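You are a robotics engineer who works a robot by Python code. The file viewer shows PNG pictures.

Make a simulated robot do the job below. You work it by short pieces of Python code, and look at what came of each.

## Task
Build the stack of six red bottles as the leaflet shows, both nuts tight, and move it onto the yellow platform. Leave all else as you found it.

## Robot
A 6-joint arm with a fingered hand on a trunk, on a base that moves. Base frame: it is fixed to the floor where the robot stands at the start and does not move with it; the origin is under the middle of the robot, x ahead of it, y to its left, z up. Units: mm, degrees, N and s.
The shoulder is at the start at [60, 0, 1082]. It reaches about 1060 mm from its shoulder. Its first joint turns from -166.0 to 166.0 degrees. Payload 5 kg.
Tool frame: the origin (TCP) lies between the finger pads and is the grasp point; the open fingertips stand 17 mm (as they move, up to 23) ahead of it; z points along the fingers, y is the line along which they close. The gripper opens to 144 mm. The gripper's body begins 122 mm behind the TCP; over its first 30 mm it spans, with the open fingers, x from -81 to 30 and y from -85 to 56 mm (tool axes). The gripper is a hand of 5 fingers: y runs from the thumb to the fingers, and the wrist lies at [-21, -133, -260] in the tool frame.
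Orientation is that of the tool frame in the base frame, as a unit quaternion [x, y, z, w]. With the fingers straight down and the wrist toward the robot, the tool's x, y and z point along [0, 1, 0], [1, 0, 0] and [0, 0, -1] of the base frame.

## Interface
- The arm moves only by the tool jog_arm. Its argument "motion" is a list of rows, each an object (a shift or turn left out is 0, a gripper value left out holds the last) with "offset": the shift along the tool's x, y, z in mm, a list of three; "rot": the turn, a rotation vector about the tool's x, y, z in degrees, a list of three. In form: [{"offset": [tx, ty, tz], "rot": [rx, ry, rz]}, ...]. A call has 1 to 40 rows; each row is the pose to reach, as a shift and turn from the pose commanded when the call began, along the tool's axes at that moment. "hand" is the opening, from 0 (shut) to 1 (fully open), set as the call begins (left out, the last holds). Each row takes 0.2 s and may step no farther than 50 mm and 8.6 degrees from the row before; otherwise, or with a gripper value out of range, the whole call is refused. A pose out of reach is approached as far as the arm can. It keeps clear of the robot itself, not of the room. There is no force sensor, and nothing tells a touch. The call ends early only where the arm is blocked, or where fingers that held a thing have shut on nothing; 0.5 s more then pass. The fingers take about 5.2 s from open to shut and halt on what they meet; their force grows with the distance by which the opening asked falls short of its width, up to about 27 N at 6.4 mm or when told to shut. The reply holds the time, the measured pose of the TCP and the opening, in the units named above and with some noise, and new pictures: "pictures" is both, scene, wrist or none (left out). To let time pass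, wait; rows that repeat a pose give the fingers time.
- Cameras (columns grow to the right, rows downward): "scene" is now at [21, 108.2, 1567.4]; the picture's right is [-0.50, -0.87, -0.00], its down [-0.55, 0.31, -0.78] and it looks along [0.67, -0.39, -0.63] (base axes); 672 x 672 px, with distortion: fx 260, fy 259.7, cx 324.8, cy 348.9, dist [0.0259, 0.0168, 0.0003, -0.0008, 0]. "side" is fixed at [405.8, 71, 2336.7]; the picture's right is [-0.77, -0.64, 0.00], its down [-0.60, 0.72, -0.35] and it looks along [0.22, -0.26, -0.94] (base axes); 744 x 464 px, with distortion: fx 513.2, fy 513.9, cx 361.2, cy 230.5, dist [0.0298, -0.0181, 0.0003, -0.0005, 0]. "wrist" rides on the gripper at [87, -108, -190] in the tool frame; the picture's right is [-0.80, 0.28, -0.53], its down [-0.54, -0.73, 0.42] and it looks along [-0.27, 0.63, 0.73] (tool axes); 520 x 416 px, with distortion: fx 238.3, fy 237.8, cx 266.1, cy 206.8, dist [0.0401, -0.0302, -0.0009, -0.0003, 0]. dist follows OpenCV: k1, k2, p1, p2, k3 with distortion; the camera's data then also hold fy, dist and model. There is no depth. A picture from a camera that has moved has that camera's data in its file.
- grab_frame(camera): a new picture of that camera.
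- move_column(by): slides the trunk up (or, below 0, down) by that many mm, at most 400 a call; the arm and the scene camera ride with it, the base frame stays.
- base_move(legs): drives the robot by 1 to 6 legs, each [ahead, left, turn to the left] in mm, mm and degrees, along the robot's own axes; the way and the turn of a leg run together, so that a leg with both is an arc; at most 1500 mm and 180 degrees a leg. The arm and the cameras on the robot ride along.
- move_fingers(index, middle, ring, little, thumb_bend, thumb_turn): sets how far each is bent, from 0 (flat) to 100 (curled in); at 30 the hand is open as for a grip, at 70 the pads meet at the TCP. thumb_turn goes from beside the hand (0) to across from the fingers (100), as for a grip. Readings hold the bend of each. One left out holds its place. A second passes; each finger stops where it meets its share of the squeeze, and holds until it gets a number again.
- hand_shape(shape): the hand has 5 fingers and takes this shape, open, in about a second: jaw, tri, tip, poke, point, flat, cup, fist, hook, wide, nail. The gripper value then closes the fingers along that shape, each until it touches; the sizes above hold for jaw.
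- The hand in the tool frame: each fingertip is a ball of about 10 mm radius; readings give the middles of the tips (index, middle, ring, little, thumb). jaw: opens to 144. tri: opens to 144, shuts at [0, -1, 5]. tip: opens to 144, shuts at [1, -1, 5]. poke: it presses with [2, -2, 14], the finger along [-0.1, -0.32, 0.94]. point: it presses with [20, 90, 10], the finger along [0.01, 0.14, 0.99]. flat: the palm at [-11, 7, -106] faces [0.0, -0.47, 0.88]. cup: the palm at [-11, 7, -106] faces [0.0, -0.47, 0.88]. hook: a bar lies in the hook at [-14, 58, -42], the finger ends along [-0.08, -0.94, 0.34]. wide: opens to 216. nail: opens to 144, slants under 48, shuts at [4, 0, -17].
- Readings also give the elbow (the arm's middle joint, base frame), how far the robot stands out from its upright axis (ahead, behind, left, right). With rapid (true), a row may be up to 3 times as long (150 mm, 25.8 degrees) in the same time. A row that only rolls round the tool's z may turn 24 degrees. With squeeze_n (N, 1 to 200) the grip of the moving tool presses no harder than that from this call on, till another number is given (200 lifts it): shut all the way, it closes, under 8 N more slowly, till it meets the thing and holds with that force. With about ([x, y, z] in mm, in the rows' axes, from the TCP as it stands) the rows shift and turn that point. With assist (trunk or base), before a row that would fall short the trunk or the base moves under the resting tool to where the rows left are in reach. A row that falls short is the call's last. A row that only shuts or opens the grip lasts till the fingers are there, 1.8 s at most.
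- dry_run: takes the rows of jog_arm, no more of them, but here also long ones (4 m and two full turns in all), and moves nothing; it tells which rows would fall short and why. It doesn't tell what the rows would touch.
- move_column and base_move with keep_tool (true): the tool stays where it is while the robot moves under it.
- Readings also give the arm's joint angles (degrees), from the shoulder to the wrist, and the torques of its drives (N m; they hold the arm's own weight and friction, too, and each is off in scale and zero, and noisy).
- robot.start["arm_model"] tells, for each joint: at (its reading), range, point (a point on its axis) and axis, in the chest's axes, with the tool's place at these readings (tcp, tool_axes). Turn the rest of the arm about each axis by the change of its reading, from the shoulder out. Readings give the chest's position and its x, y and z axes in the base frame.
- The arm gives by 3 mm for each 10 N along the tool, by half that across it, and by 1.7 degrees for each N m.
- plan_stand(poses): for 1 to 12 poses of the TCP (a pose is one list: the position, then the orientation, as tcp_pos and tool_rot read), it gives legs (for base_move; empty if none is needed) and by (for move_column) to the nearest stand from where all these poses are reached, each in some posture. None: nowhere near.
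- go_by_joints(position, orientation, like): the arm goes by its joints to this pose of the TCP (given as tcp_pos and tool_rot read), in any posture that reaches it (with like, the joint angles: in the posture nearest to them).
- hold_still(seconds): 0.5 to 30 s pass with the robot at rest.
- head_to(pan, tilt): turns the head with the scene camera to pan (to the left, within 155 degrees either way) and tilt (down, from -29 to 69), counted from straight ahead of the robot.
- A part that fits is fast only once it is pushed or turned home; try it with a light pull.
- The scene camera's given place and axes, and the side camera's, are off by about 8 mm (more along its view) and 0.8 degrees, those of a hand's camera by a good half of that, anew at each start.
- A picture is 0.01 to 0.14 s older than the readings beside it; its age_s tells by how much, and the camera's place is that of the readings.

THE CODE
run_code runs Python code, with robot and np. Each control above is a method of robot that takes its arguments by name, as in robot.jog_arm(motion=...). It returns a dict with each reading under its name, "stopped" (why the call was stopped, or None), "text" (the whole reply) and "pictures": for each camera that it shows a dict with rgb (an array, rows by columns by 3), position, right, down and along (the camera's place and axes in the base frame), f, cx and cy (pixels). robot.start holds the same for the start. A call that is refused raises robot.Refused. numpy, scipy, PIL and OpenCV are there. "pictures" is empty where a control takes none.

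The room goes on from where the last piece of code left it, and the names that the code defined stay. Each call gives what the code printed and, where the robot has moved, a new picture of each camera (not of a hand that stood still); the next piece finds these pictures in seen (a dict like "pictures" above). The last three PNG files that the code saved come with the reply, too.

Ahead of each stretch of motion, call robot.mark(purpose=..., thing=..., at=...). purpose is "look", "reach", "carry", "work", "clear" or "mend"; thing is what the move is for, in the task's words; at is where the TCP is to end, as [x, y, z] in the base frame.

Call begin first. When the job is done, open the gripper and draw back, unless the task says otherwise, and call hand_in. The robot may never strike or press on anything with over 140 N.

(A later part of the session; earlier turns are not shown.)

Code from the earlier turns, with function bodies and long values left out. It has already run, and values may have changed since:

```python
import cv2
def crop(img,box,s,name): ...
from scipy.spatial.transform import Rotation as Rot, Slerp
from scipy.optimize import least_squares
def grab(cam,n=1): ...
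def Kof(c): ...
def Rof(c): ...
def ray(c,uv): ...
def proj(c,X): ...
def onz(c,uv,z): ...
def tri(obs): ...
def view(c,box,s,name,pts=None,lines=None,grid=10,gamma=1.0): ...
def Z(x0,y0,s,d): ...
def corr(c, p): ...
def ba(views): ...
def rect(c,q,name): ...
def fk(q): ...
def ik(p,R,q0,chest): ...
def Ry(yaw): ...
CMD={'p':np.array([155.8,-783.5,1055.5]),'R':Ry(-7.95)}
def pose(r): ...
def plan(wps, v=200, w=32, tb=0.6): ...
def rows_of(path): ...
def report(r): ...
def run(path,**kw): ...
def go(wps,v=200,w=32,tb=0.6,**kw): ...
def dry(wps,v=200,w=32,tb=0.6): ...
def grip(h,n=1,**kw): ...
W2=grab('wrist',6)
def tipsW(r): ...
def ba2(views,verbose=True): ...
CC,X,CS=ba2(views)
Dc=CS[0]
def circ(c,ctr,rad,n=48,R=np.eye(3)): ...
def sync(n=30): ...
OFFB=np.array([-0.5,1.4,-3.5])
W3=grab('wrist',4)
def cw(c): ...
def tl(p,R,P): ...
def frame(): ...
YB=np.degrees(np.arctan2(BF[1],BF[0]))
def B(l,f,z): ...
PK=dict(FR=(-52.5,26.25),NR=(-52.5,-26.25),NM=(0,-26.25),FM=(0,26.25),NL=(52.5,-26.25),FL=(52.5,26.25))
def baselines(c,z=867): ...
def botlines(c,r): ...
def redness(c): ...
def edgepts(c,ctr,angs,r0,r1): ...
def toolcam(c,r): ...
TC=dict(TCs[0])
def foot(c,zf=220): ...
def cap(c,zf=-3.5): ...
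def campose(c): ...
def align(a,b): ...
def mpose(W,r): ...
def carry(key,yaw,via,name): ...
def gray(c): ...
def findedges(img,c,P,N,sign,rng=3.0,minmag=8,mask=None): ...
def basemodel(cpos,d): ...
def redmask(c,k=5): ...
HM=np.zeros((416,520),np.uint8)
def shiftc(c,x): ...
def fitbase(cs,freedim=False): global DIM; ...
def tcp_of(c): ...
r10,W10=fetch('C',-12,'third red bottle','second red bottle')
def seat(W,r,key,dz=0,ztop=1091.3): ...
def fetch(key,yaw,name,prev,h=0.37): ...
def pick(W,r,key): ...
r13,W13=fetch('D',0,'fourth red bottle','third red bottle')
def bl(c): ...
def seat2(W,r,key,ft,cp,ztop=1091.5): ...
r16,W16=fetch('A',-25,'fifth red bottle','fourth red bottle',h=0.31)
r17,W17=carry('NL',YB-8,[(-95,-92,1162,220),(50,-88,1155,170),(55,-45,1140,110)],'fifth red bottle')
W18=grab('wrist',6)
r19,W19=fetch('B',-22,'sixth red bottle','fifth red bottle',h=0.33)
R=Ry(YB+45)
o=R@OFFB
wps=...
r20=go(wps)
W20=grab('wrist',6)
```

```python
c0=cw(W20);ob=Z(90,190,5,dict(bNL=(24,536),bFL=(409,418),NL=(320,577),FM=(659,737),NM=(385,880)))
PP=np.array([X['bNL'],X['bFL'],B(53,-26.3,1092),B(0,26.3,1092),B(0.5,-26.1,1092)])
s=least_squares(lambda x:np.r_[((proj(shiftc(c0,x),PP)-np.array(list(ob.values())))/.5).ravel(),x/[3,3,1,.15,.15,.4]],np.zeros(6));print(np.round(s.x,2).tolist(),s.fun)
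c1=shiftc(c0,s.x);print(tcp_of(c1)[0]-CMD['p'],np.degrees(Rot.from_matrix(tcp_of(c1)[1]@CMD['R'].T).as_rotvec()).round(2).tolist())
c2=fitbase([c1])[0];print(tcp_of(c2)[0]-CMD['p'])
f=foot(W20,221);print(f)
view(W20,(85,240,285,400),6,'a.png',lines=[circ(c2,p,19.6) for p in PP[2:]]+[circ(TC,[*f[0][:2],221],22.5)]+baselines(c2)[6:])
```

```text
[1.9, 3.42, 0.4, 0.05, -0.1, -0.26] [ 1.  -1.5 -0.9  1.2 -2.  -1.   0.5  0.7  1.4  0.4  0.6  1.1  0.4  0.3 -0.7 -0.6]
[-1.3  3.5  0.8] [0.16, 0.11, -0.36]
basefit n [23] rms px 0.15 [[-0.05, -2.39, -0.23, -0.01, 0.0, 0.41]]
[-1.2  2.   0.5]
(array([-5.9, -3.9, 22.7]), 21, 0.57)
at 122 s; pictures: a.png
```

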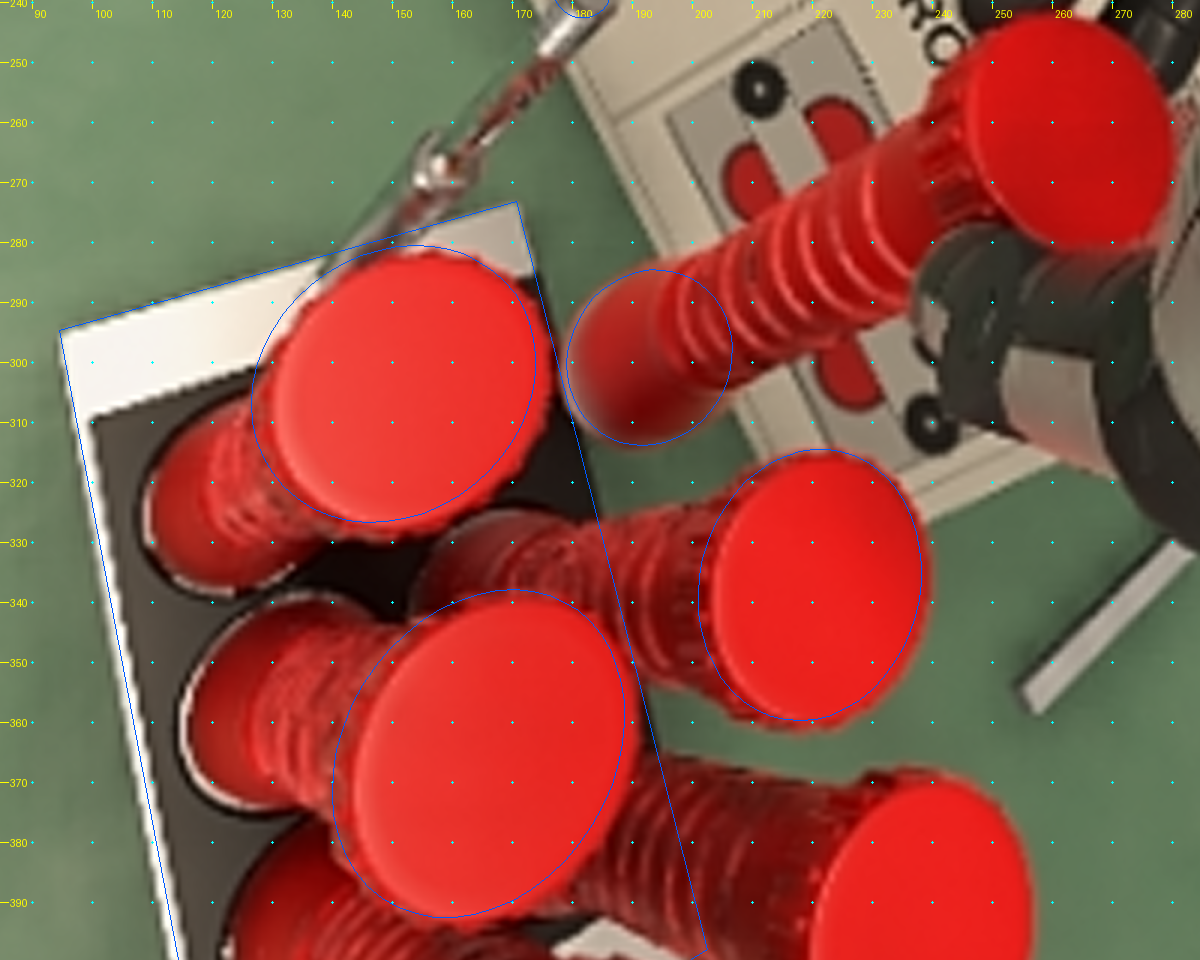

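```python
ft=np.array([-4.7,-5.0,221]);cp=np.array([-2.6,-0.3,-2.6]);R=Rot.from_rotvec(np.radians([.1,.1,0])).as_matrix()@CMD['R']
A=align(R@(ft-cp),np.array([0,0,-1.]));Rn=A@CMD['R'];tg=B(52,26,1091.3)-A@R@cp-[-1.0,2.4,0]
r21=go([(tg+[0,0,36],Rn,60),(tg+[0,0,20],None,40),(tg,None,25)],w=6,tb=0.4)
W21=grab('wrist',4);view(W21,(100,180,320,416),5,'c.png');print(cap(W21))
```

```text
t 124.2 stopped None tcp [ 597.5   42.9 1090.8] err [-0.4 -0.3  2.1] roterr [0.1, 0.19, -0.05] gap 27.6
  q [-47.7, 6.6, 0.0, 100.1, -25.3, 42.5, 12.3] tq [0.01, -16.45, -0.17, -23.38, -0.5, -2.37, -0.16] chest [49.4, -337.6, 1082.2]
  tips [[13.1, 20.3, 5.8], [-12.3, 22.1, 5.0], [-36.2, -6.2, -93.2], [-52.9, -7.3, -100.7], [0.2, -29.4, 4.0]] bend [64.0, 63.0, 100.0, 100.0, 60.0, 100.0]
(array([-1.8, -0.9, 19.8]), 22, 0.11)
at 124 s; pictures: scene, wrist, side, c.png
```

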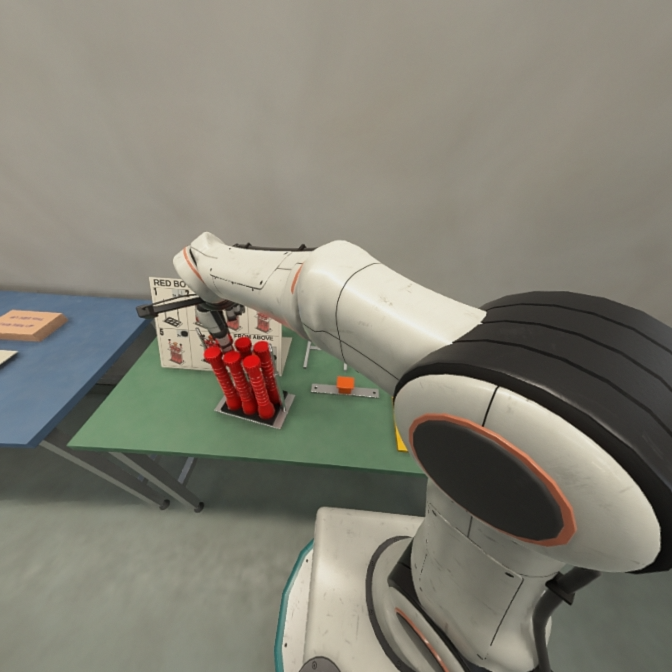

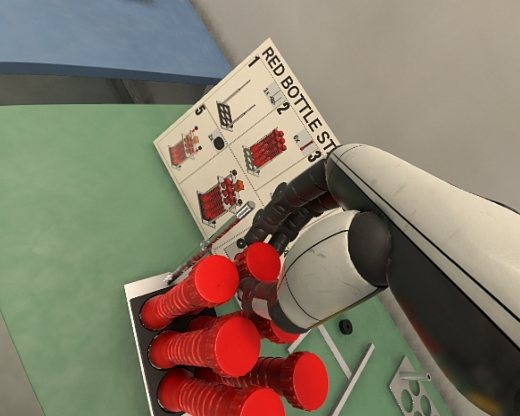

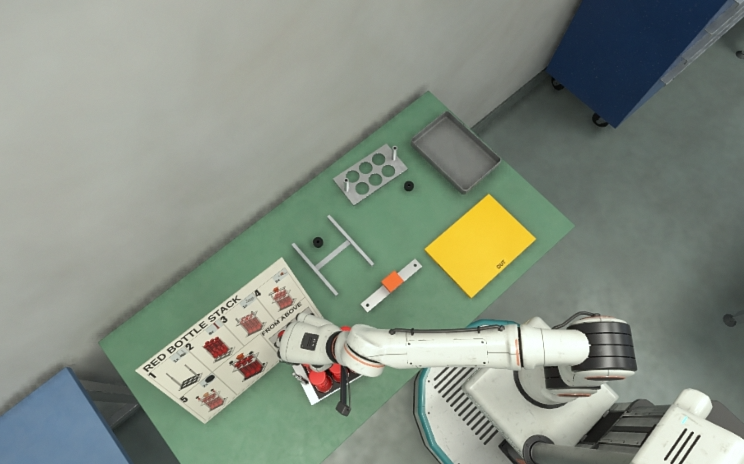

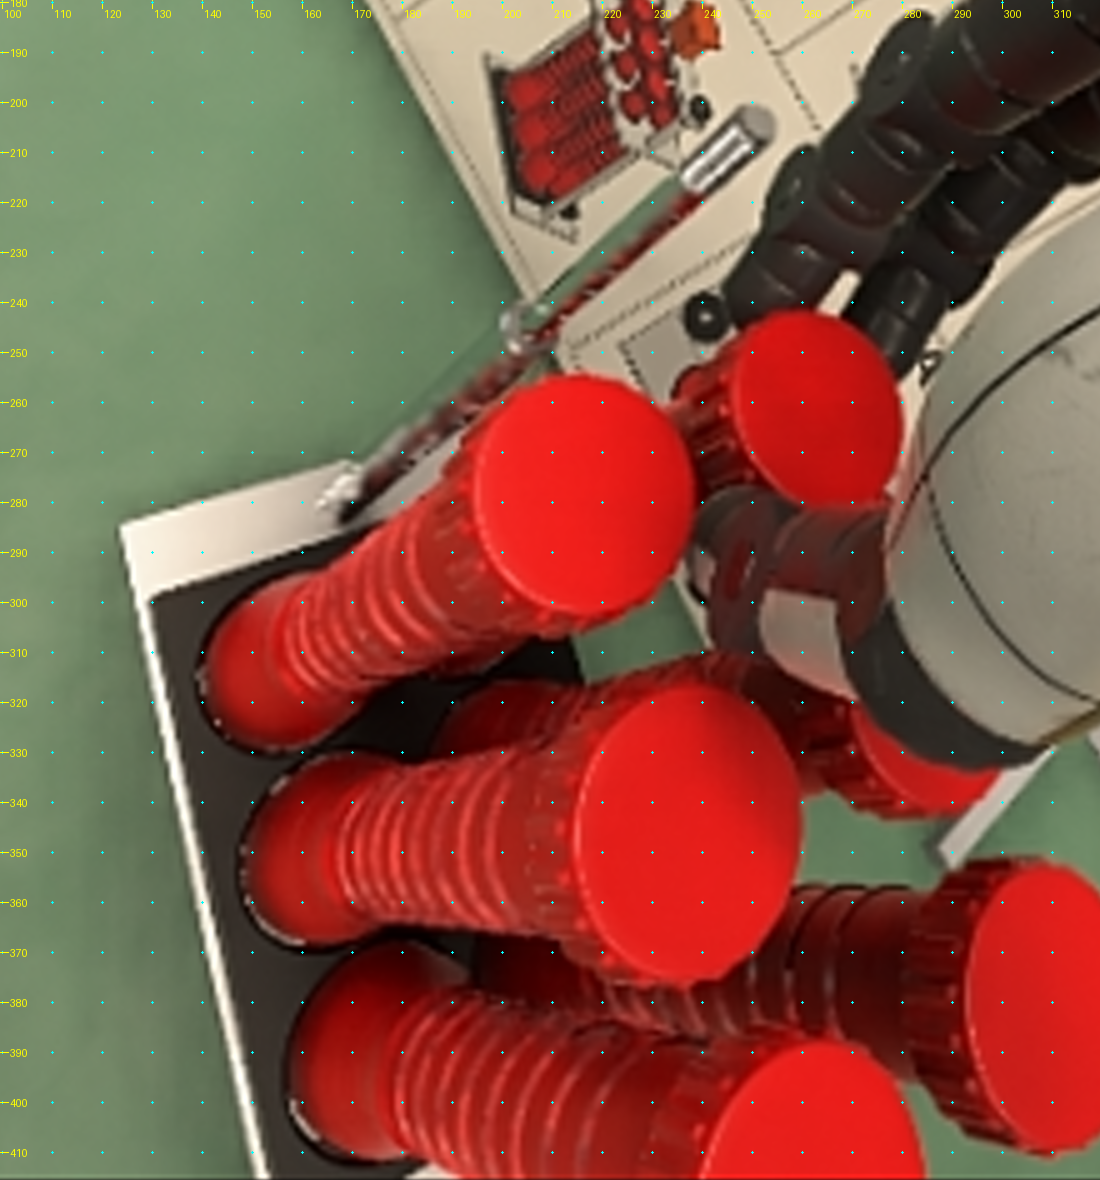

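```python
PD=np.array([109.,58.,21.,52.])  # half length, half width, hole radius, pitch
def platepts(d):
    hl,hw,rad,pit=d;P=[];N=[]
    for s in (-1,1):
        for t in np.linspace(-.93,.93,14): P.append([s*hl,t*hw,0]);N.append([s,0,0])
        for t in np.linspace(-.96,.96,26): P.append([t*hl,s*hw,0]);N.append([0,s,0])
    for i in (-1,0,1):
        for j in (-.5,.5):
            for a in np.radians(np.arange(0,360,15)):
                n=np.array([np.cos(a),np.sin(a),0]);P.append(np.array([i*pit,j*pit,0])+rad*n);N.append(-n)
    return np.array(P,float),np.array(N,float)
def green(c): a=np.asarray(c['rgb'],float);return a[...,1]-a[...,0]
pc0=np.mean([X[k] for k in ('pFL','pFR','pNL','pNR')],0)
WS=[cw(w) for w in (W2,W3,W10,W13,W16,W19)]+[Dc]
x=np.zeros(8+6*len(WS))
def pp(x):
    P,N=platepts(PD+x[4:8]);R=Rot.from_euler('z',77.2+x[3],degrees=True).as_matrix();return pc0+x[:3]+P@R.T,N@R.T
for rng in (3.5,1.5):
    P,N=pp(x);E=[findedges(c['rgb'][...,0].astype(float),shiftc(c,x[8+6*j:]),P,N,-np.ones(len(P)),rng,18,(redmask(c)|(HM>0)) if j<6 else None) for j,c in enumerate(WS)]
    def f(x):
        P,N=pp(x);o=[x[7:8]/.01]
        for j,c in enumerate(WS):
            e,n,ok=E[j];o+=[np.sum((proj(shiftc(c,x[8+6*j:]),P)-e)*n,1)[ok]/.4,x[8+6*j:14+6*j]/[.7,.7,.7,.12,.12,.12]]
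        return np.concatenate(o)
    s=least_squares(f,x,loss='soft_l1',x_scale='jac');x=s.x
print([e[2].sum() for e in E],.4*np.std(s.fun),pc0+x[:3],77.2+x[3],PD+x[4:8]);PC=pc0+x[:3];PY=77.2+x[3];PD=PD+x[4:8]
WSf=[shiftc(c,x[8+6*j:]) for j,c in enumerate(WS)]
def platelines(c,pc,R,h=66,rs=7.5):
    L=[circ(c,pc+R@[i*52,j*52,0],PD[2],R=R) for i in (-1,0,1) for j in (-.5,.5)]
    L.append(proj(c,pc+np.array([[1,1,0],[1,-1,0],[-1,-1,0],[-1,1,0],[1,1,0]])*[PD[0],PD[1],0]@R.T))
    for s in (-1,1): L+=[circ(c,pc+R@[s*94.5,0,z],rs,R=R) for z in (0,h)]
    return L
RP=Rot.from_euler('z',PY,degrees=True).as_matrix()
for j,n in ((4,'a.png'),(2,'b.png')):
    c=WSf[j];u=proj(c,PC);view(c,(max(int(u[0])-120,0),int(u[1])-90,int(u[0])+100,int(u[1])+70),6,n,lines=platelines(c,PC,RP))
```

```text
[np.int64(221), np.int64(218), np.int64(222), np.int64(217), np.int64(180), np.int64(125), np.int64(222)] 0.15077506412830718 [ 869.9 -515.3  857.5] 77.07226644903304 [108.1  57.2  22.1  52. ]
at 124 s; pictures: a.png, b.png
```

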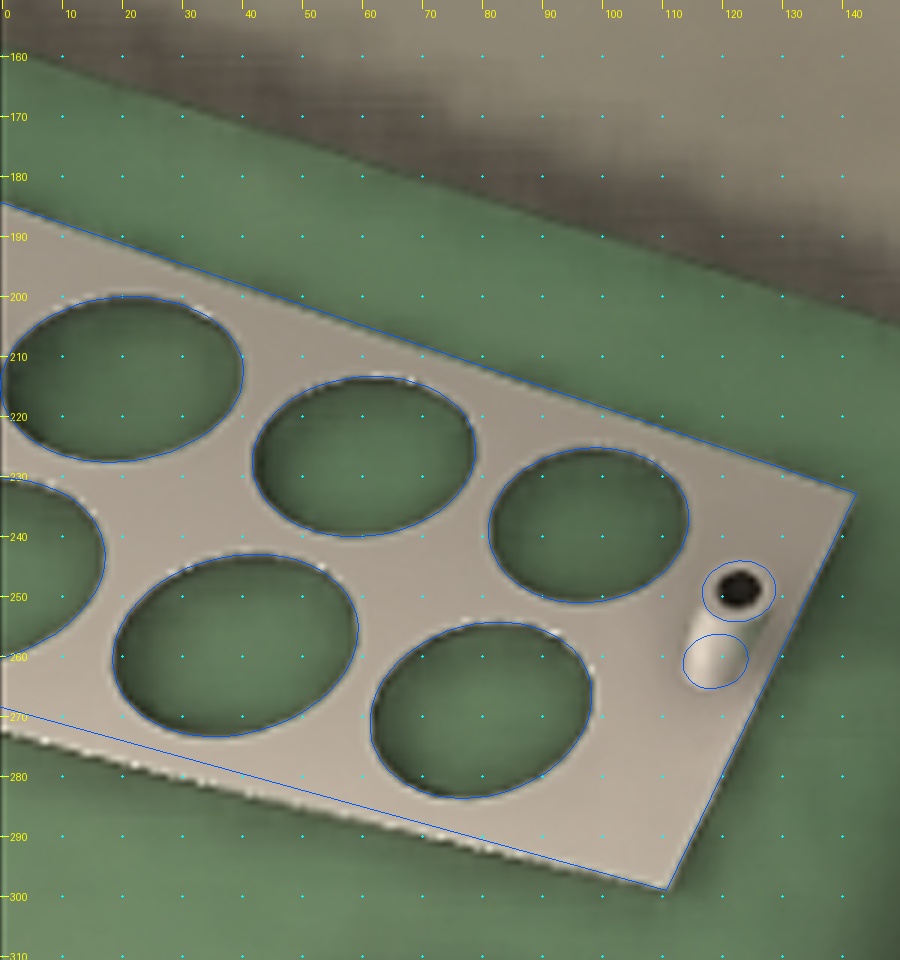

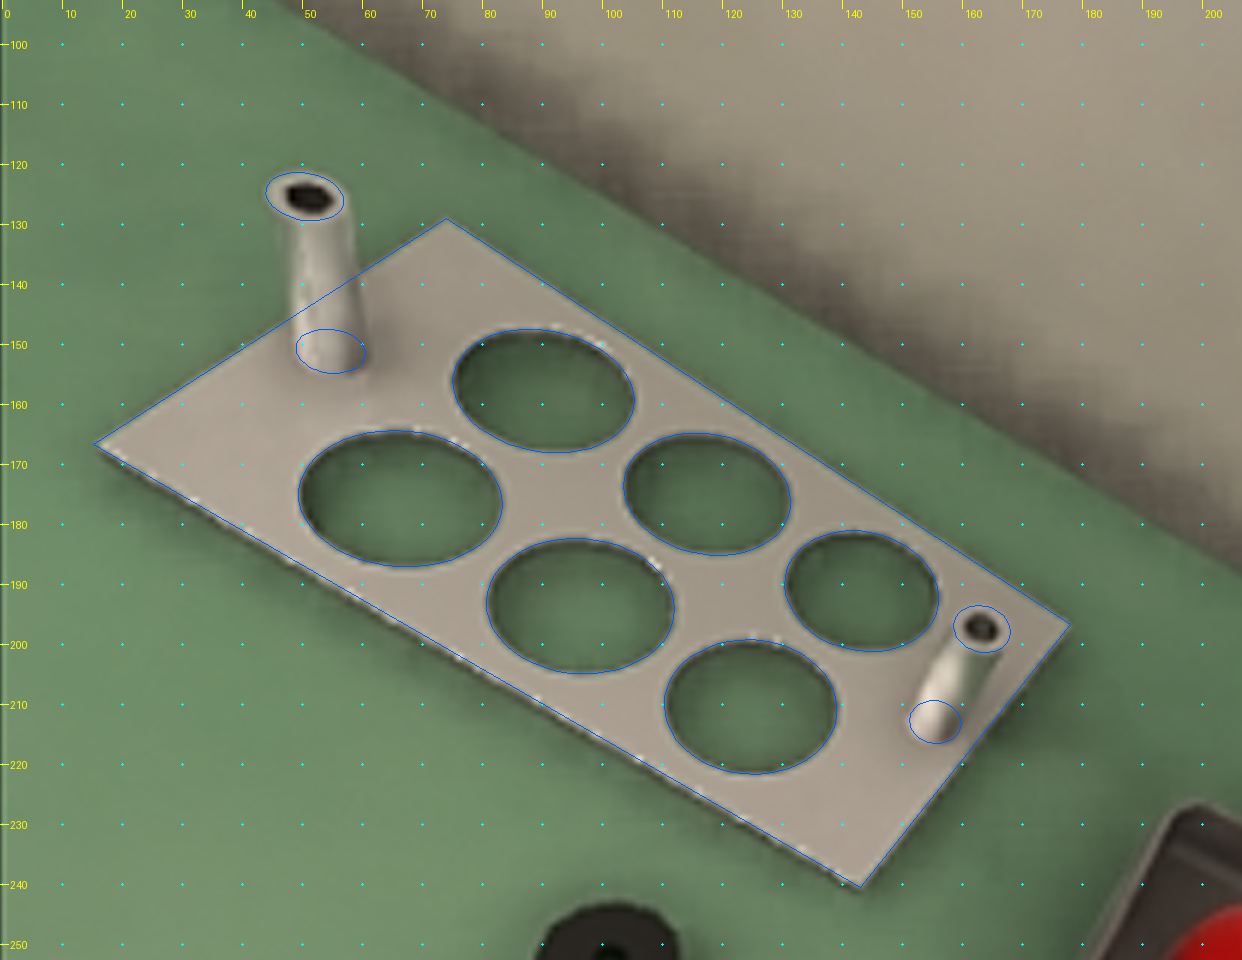

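```python
robot.mark(purpose='clear',thing='sixth red bottle',at=list(CMD['p']+[0,0,85]))
grip(0.31)
RG=Ry(PY)@Rot.from_euler('y',-14,degrees=True).as_matrix()
PG=np.array([PC[0],PC[1],911.5])-RG@np.array([0,10,2.5])
wps=[(CMD['p']+[0,0,88],None,110),([680,-230,1165],Ry(45)@Rot.from_euler('y',-6,degrees=True).as_matrix(),220),(PG+[-45,8,75],RG,200),(PG+[-8,2,36],RG,100)]
dry(wps);dry([(PG,RG)])
print(ik(PG,RG,[20,60,0,30,0,100,-130],np.array([50,-340,1082.])),ik(PG+[0,0,36],RG,[20,60,0,30,0,100,-130],np.array([50,-340,1082.])))
```

```text
t 125.7 stopped None tcp [ 597.4   42.8 1090.6] err [-0.5 -0.4  1.9] roterr [0.08, -0.07, -0.05] gap 45.3
  q [-47.7, 6.6, 0.0, 100.2, -25.3, 42.4, 12.4] tq [-0.27, -16.8, -0.27, -24.21, -0.61, -2.73, -0.13] chest [49.4, -337.6, 1082.2]
  tips [[11.9, 33.6, 7.2], [-11.6, 32.8, 5.0], [-34.9, -10.0, -81.7], [-51.6, -10.7, -88.9], [0.4, -33.5, 5.1]] bend [57.0, 58.0, 97.0, 97.0, 57.0, 100.0]
26 every row is in reach
fingertips at the last pose, as now bent (base frame): [[856.0, -488.0, 942.0], [878.0, -494.0, 948.0], [870.0, -535.0, 1039.0], [884.0, -539.0, 1050.0], [852.0, -556.0, 947.0]]
20 every row is in reach
fingertips at the last pose, as now bent (base frame): [[864.0, -490.0, 906.0], [887.0, -496.0, 912.0], [878.0, -537.0, 1003.0], [892.0, -541.0, 1014.0], [860.0, -557.0, 911.0]]
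(array([  24.1,   66.1,    0. ,   31.9,   10.9,   95.3, -141.2]), np.float64(2.4737477898878627e-10)) (array([  24.1,   66. ,    0. ,   27. ,    8.2,  100.5, -140.3]), np.float64(1.961841858696116e-12))
at 126 s; pictures: scene, wrist, side
```

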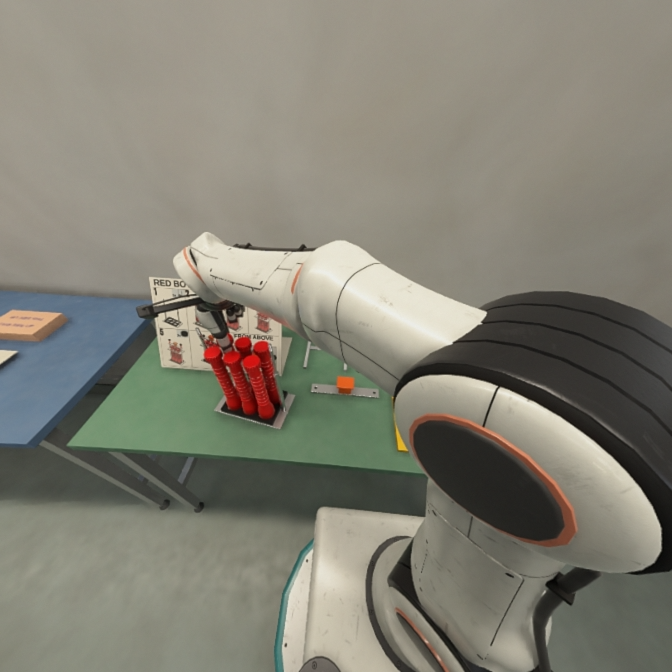

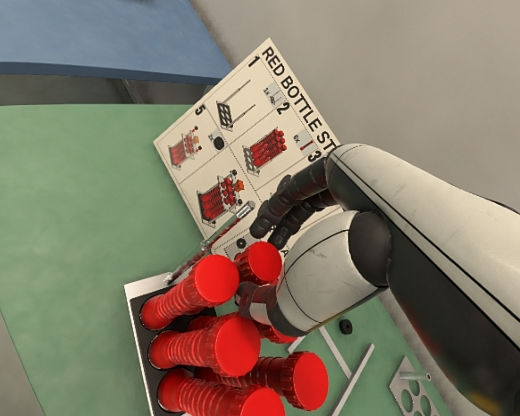

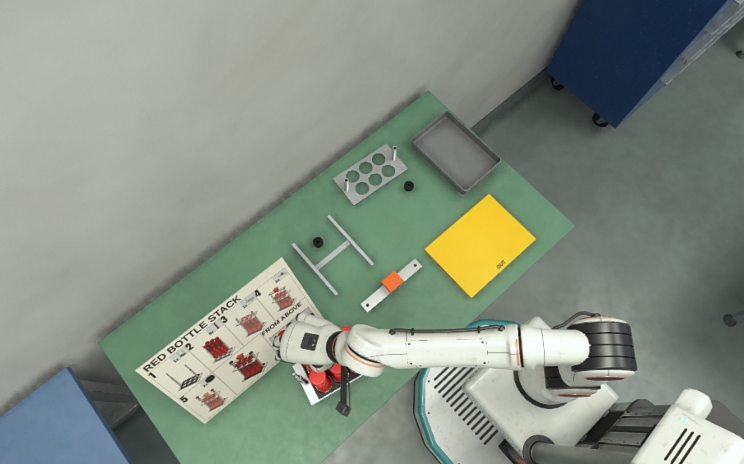

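```python
for t in (6,8,10,12):
    R=Ry(PY)@Rot.from_euler('y',-t,degrees=True).as_matrix();print(t,ik(PG+[0,0,25],R,[20,60,0,30,0,100,-130],np.array([50,-340,1082.])))
RG=Ry(PY)@Rot.from_euler('y',-13,degrees=True).as_matrix()
go([(CMD['p']+[0,0,80],None,110)])
sync(12)
robot.mark(purpose='reach',thing='hole plate',at=list(PG))
wps=[([680,-230,1165],Ry(45)@Rot.from_euler('y',-6,degrees=True).as_matrix(),220),(PG+[-45,8,75],RG,200),(PG+[-8,2,36],RG,100)]
r22=go(wps,hand=0.88)
W22=grab('wrist',6);S22=grab('scene',6);D22=grab('side',10)
view(W22,(100,130,350,416),4.5,'a.png',lines=platelines(cw(W22),PC,RP,65))
view(S22,(350,250,480,360),9,'b.png',gamma=.7)
view(D22,(280,300,400,410),8,'c.png',lines=[circ(Dc,B(*PK[k],1092),19.5) for k in PK])
```

```text
6 (array([  23.7,   75. ,    0. ,   11.8,    1.9,  110.5, -136.6]), np.float64(15.515058971291873))
8 (array([  23.7,   75. ,    0. ,   11.8,    2.4,  110. , -137.4]), np.float64(10.427193449807191))
10 (array([  23.8,   75. ,    0. ,   11.8,    2.9,  109.5, -138.2]), np.float64(5.347957990958133))
12 (array([  23.9,   75. ,    0. ,   11.8,    3.5,  109.1, -139.1]), np.float64(0.2791180353992929))
t 127.6 stopped None tcp [ 595.8   44.2 1170.3] err [-2.1  1.   1.6] roterr [0.08, -0.07, -0.05] gap 45.3
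  q [-47.8, 5.1, 0.0, 90.7, -26.3, 55.1, 5.2] tq [-0.64, -16.9, -0.21, -24.46, -0.74, -2.83, -0.06] chest [49.4, -337.7, 1082.2]
  tips [[11.9, 33.6, 7.2], [-11.6, 32.8, 5.0], [-34.3, -10.1, -79.0], [-52.5, -11.5, -88.9], [0.4, -33.5, 5.1]] bend [57.0, 58.0, 95.0, 96.0, 57.0, 100.0]
sync [-1.27, 0.39, 1.52, -0.0, -0.0, 0.06]
t 132.9 stopped None tcp [ 858.5 -524.   950.3] err [-0.6 -1.1  0.4] roterr [0.1, 0.04, -0.12] gap 128.2
  q [15.6, 62.1, 0.0, 33.9, 9.5, 97.8, -139.8] tq [-0.23, -27.54, -0.11, -21.57, 2.33, 1.47, 0.01] chest [51.6, -339.9, 1081.9]
  tips [[12.5, 72.1, 6.3], [-11.6, 73.7, 6.3], [-34.3, -10.1, -79.0], [-52.5, -11.5, -88.9], [-0.1, -75.6, 3.7]] bend [35.0, 35.0, 95.0, 96.0, 35.0, 98.0]
at 133 s; pictures: scene, wrist, side, a.png, b.png, c.png
```

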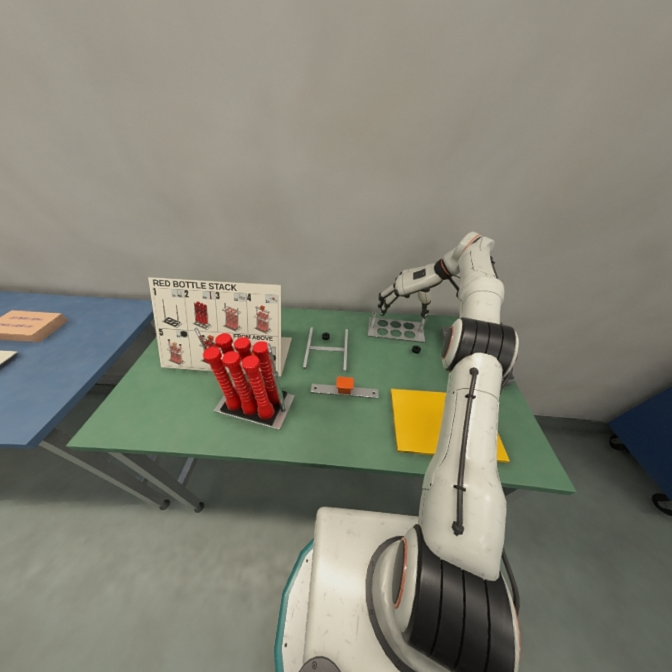

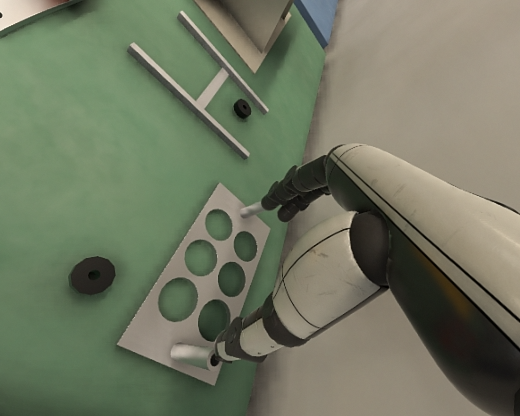

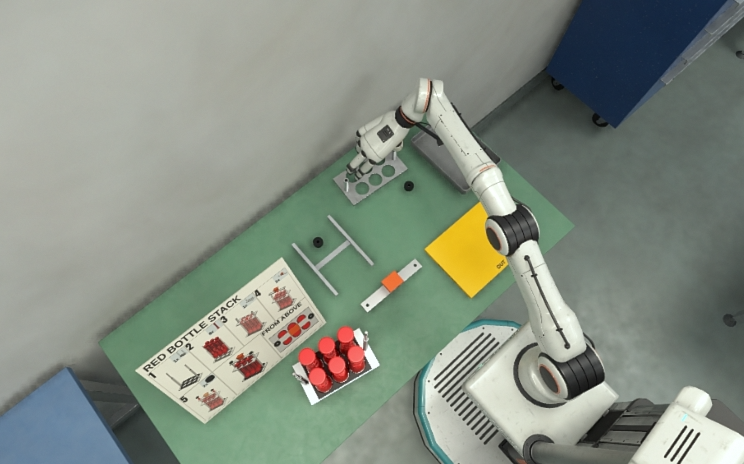

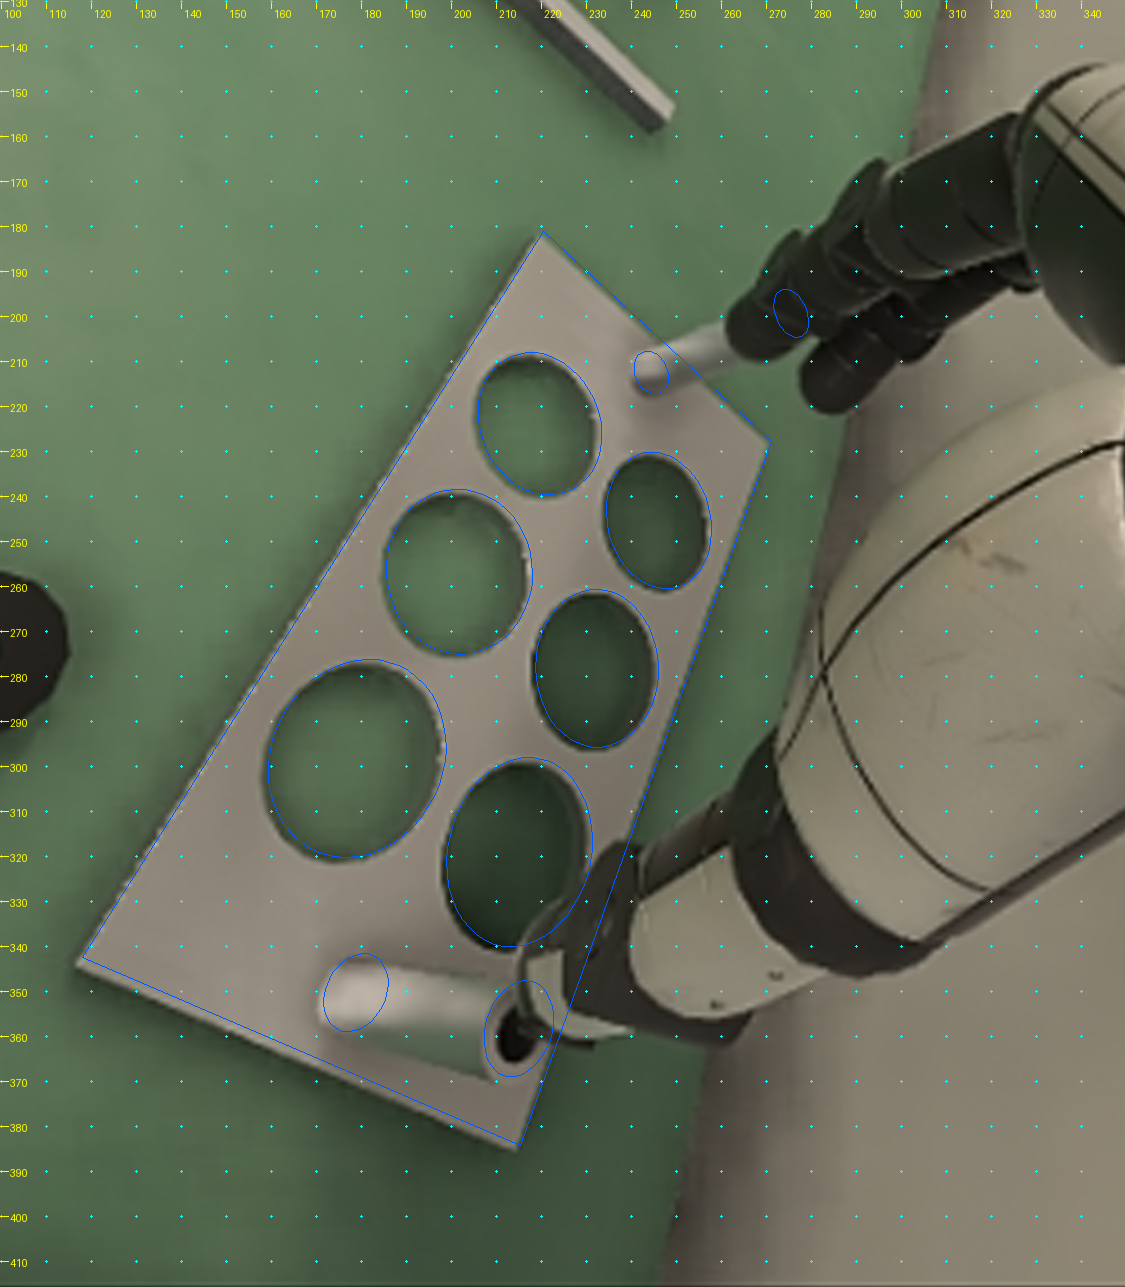

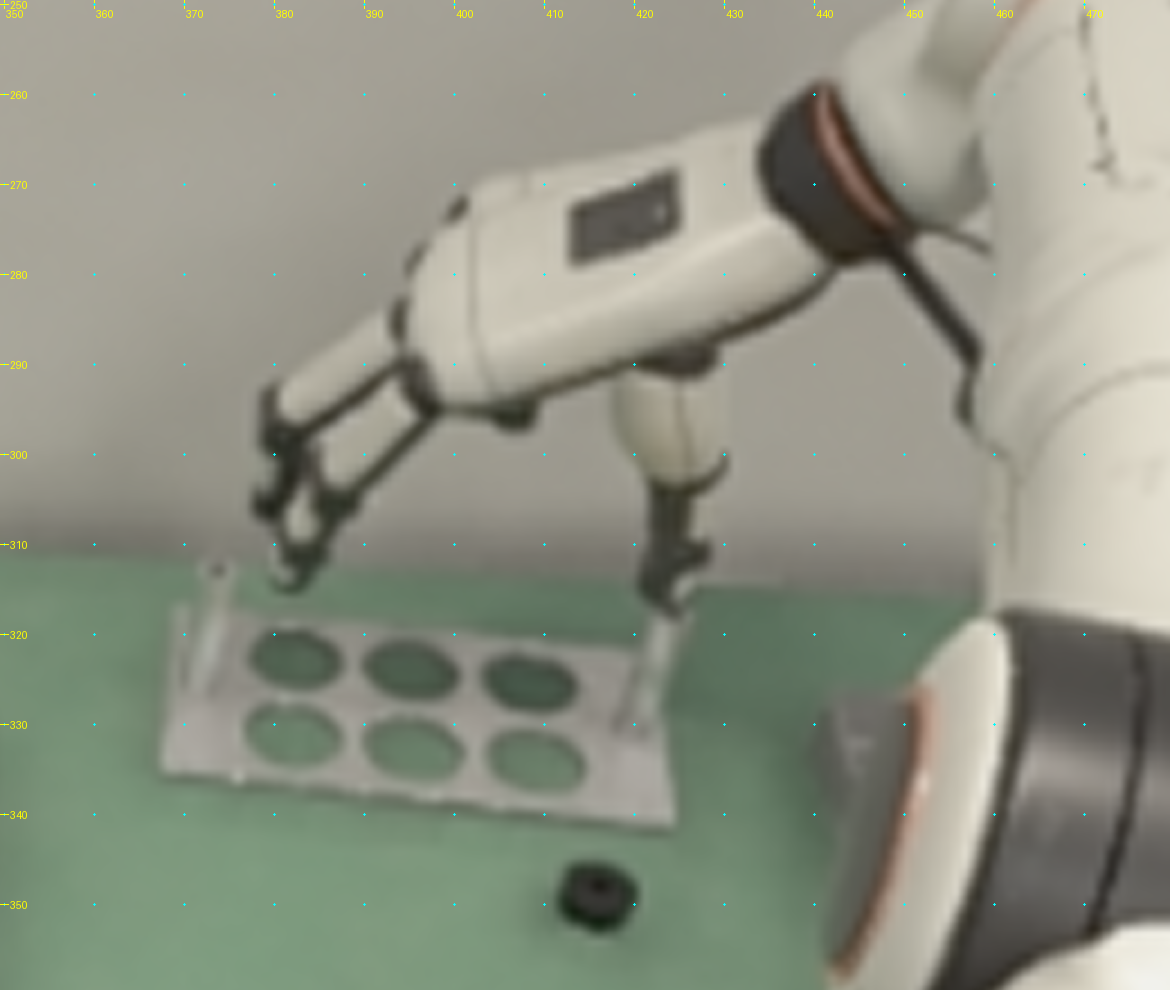

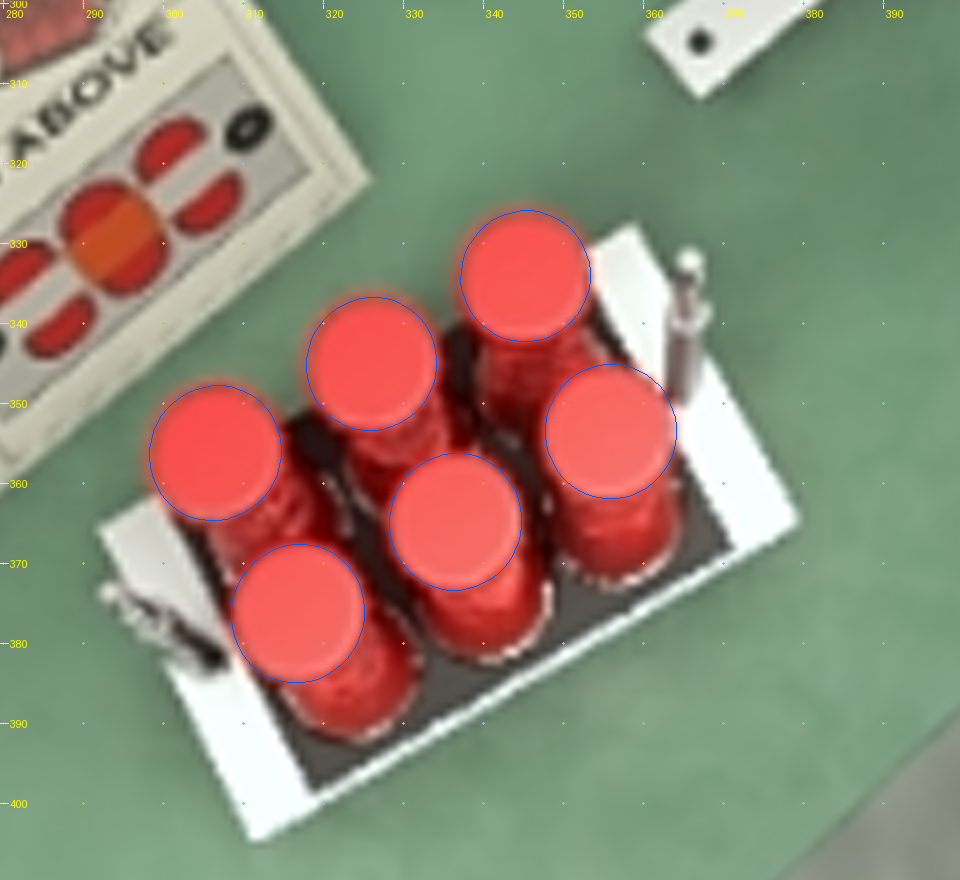

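```python
def handmask(extra=True):
    m=np.zeros((416,520),np.uint8)
    cv2.fillPoly(m,[np.array([(258,200),(285,160),(340,138),(520,200),(520,416),(440,416),(385,300),(300,352),(262,372),(225,385),(203,375),(206,340),(230,312),(262,295),(280,245),(272,215)])],1)
    return m>0
def fitplate(cs,pc,R,prior=[8,8,8,3,3,3],rngs=(4,2,1.2),masks=None,minmag=12):
    P0,N0=platepts(PD);x=np.zeros(6)
    def pp(x):
        RR=Rot.from_rotvec(np.radians(x[3:])).as_matrix()@R;return pc+x[:3]+P0@RR.T,N0@RR.T,RR
    for rng in rngs:
        P,N,_=pp(x);E=[]
        for j,c in enumerate(cs):
            m=handmask() if c['rgb'].shape[0]==416 else (masks[j] if masks else None)
            e,n,ok=findedges(gray(c),c,P,N,np.zeros(len(P)),rng,minmag,m)
            v=c['position']-P;v/=np.linalg.norm(v,axis=1)[:,None]
            ok&=np.sum(v*N,1)<0.15   # only edges whose side wall is hidden
            E.append((e,n,ok))
        def f(x):
            P=pp(x)[0];return np.concatenate([x/prior]+[np.sum((proj(c,P)-e)*n,1)[ok]/.3 for c,(e,n,ok) in zip(cs,E)])
        s=least_squares(f,x,loss='cauchy',x_scale='jac');x=s.x
    sd=np.sqrt(np.diag(np.linalg.inv(s.jac.T@s.jac)))
    print('platefit',[int(e[2].sum()) for e in E],'med px',round(.3*np.median(np.abs(s.fun)),2),np.round(x,2).tolist(),'sd',np.round(sd,2).tolist())
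    return pc+x[:3],pp(x)[2]
def tcam(W): return dict(TC,rgb=W['rgb'])
p,R=CMD['p'],CMD['R']
pt,Rt=fitplate([tcam(W22)],R.T@(PC-p),R.T@RP,prior=[3,3,3,.3,.3,.3])
pw=p+R@pt;Rw=R@Rt;print(pw,PC,np.degrees(Rot.from_matrix(Rw@RP.T).as_rotvec()).round(2).tolist())
PG=pw+[0,0,65-10.5]-RG@np.array([0.2,-1.5,4.5])
r23=go([(PG+[0,0,24],RG,40),(PG,None,30)],tb=.4)
W23=grab('wrist',6);S=grab('scene',6)
pt,Rt=fitplate([tcam(W23)],RG.T@(pw-PG),RG.T@Rw,prior=[3,3,3,.5,.5,.5]);print(pt)
view(W23,(100,130,350,416),4.5,'a.png',lines=platelines(tcam(W23),pt,Rt,65),gamma=.75)
view(S,(355,280,445,350),12,'b.png',gamma=.7)
```

```text
platefit [118] med px 0.09 [1.08, -1.52, -0.73, 0.19, 0.18, -0.17] sd [0.08, 0.07, 0.26, 0.14, 0.16, 0.06]
[ 868.4 -516.5  858. ] [ 869.9 -515.3  857.5] [-0.18, 0.23, 0.12]
t 135.0 stopped None tcp [ 868.  -515.1  916.1] err [ 0.1 -0.2 -0.8] roterr [0.34, -0.1, -0.32] gap 127.8
  q [14.8, 64.8, 0.0, 33.6, 11.3, 94.6, -139.3] tq [-0.66, -27.16, 0.02, -20.71, 2.22, 1.6, -0.05] chest [51.6, -340.0, 1081.9]
  tips [[12.5, 72.1, 6.3], [-12.2, 71.7, 5.9], [-34.3, -10.1, -79.0], [-52.5, -11.5, -88.9], [-0.5, -74.4, 4.0]] bend [35.0, 35.0, 95.0, 96.0, 35.0, 98.0]
platefit [110] med px 0.09 [0.6, 1.18, -0.62, -0.05, -0.05, -0.61] sd [0.07, 0.06, 0.19, 0.11, 0.14, 0.05]
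[13.1 -0.3 57. ]
at 135 s; pictures: scene, wrist, side, a.png, b.png
```

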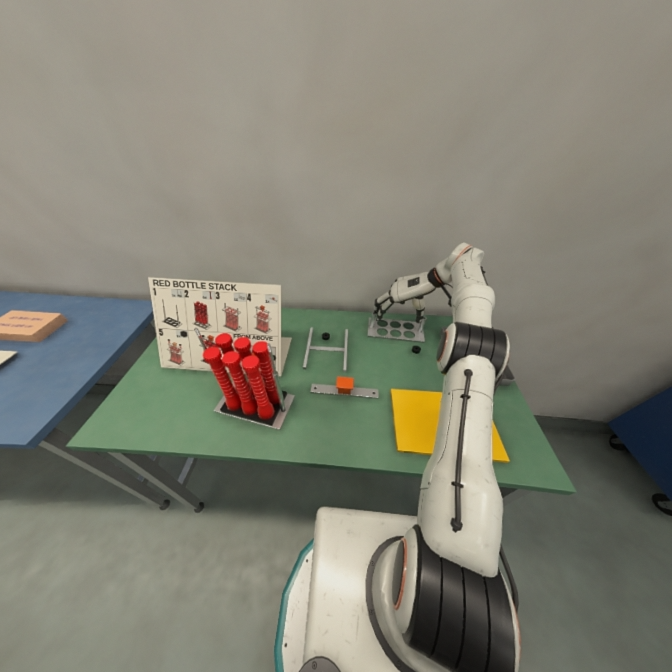

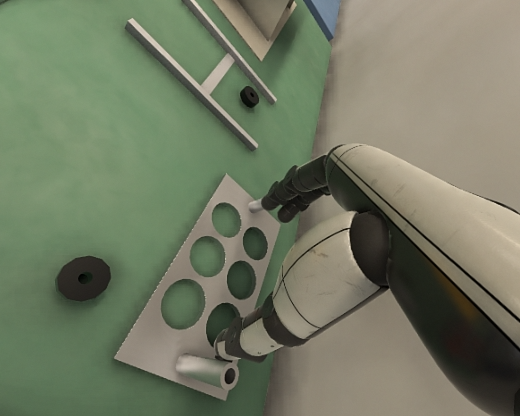

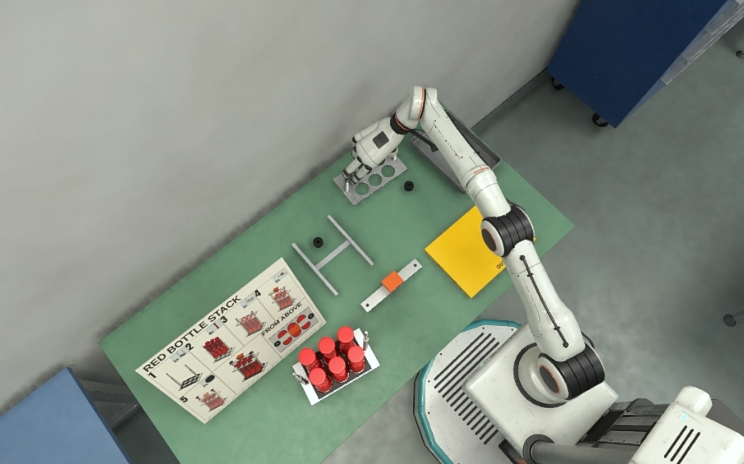

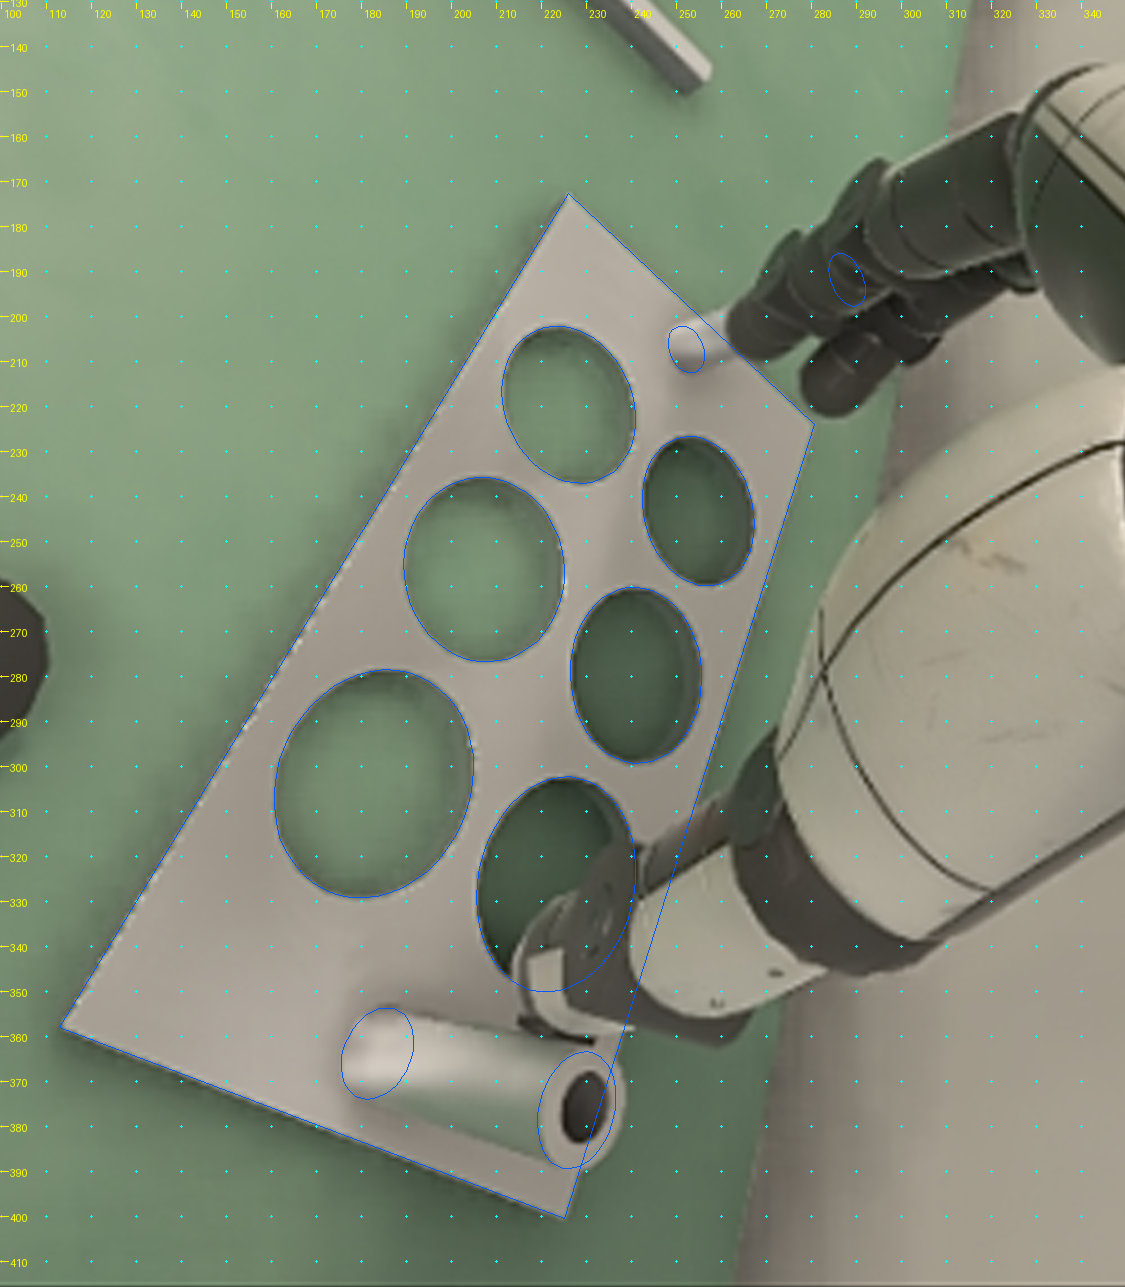

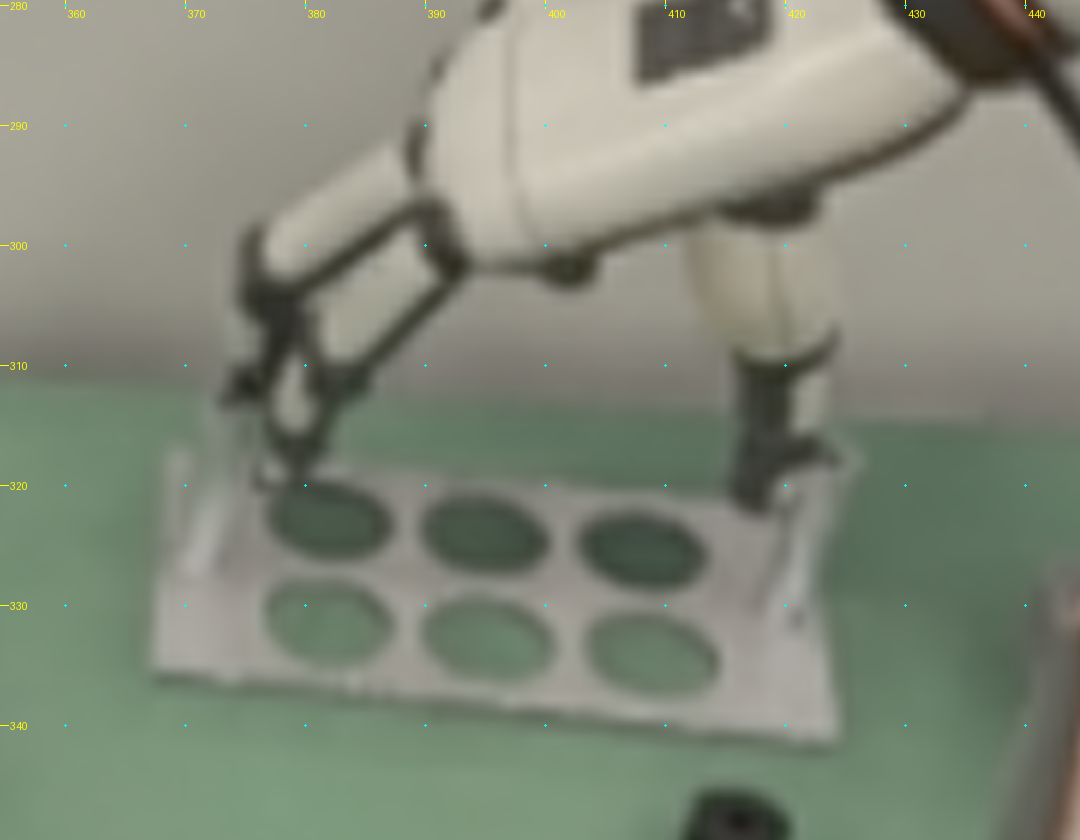

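```python
pt0,Rt0=pt,Rt
r24=robot.move_fingers(index=28.5,middle=28.5,thumb_bend=32);report(r24)
W24=grab('wrist',6);S=grab('scene',6);D=grab('side',6)
pt,Rt=fitplate([tcam(W24)],pt0,Rt0);print(pt)
view(W24,(100,130,350,416),4.5,'a.png',lines=platelines(tcam(W24),pt,Rt,66.5),pts=proj(TC,np.array(r24['fingertips'])[[0,1,4]]),gamma=.75)
view(S,(355,280,445,350),12,'b.png',gamma=.7)
view(D,(325,125,415,210),11,'c.png',gamma=.7)
```

```text
t 136.3 stopped None tcp [ 868.3 -515.   915.7] err [ 0.4 -0.1 -1.2] roterr [-0.02, -0.06, -0.14] gap 135.9
  q [14.7, 64.8, 0.0, 33.7, 11.1, 94.5, -139.3] tq [0.5, -28.7, -0.31, -22.88, 2.42, 1.5, -0.11] chest [51.7, -339.9, 1081.8]
  tips [[8.4, 72.8, 6.6], [-12.0, 85.8, 6.4], [-34.3, -10.1, -79.0], [-52.5, -11.5, -88.9], [-1.3, -77.3, 3.7]] bend [33.0, 28.0, 95.0, 96.0, 22.0, 98.0]
platefit [113] med px 0.07 [3.66, -2.75, -1.5, -0.86, 0.01, -2.68] sd [0.07, 0.05, 0.18, 0.13, 0.14, 0.05]
[16.7 -3.1 55.5]
at 136 s; pictures: scene, wrist, side, a.png, b.png, c.png
```

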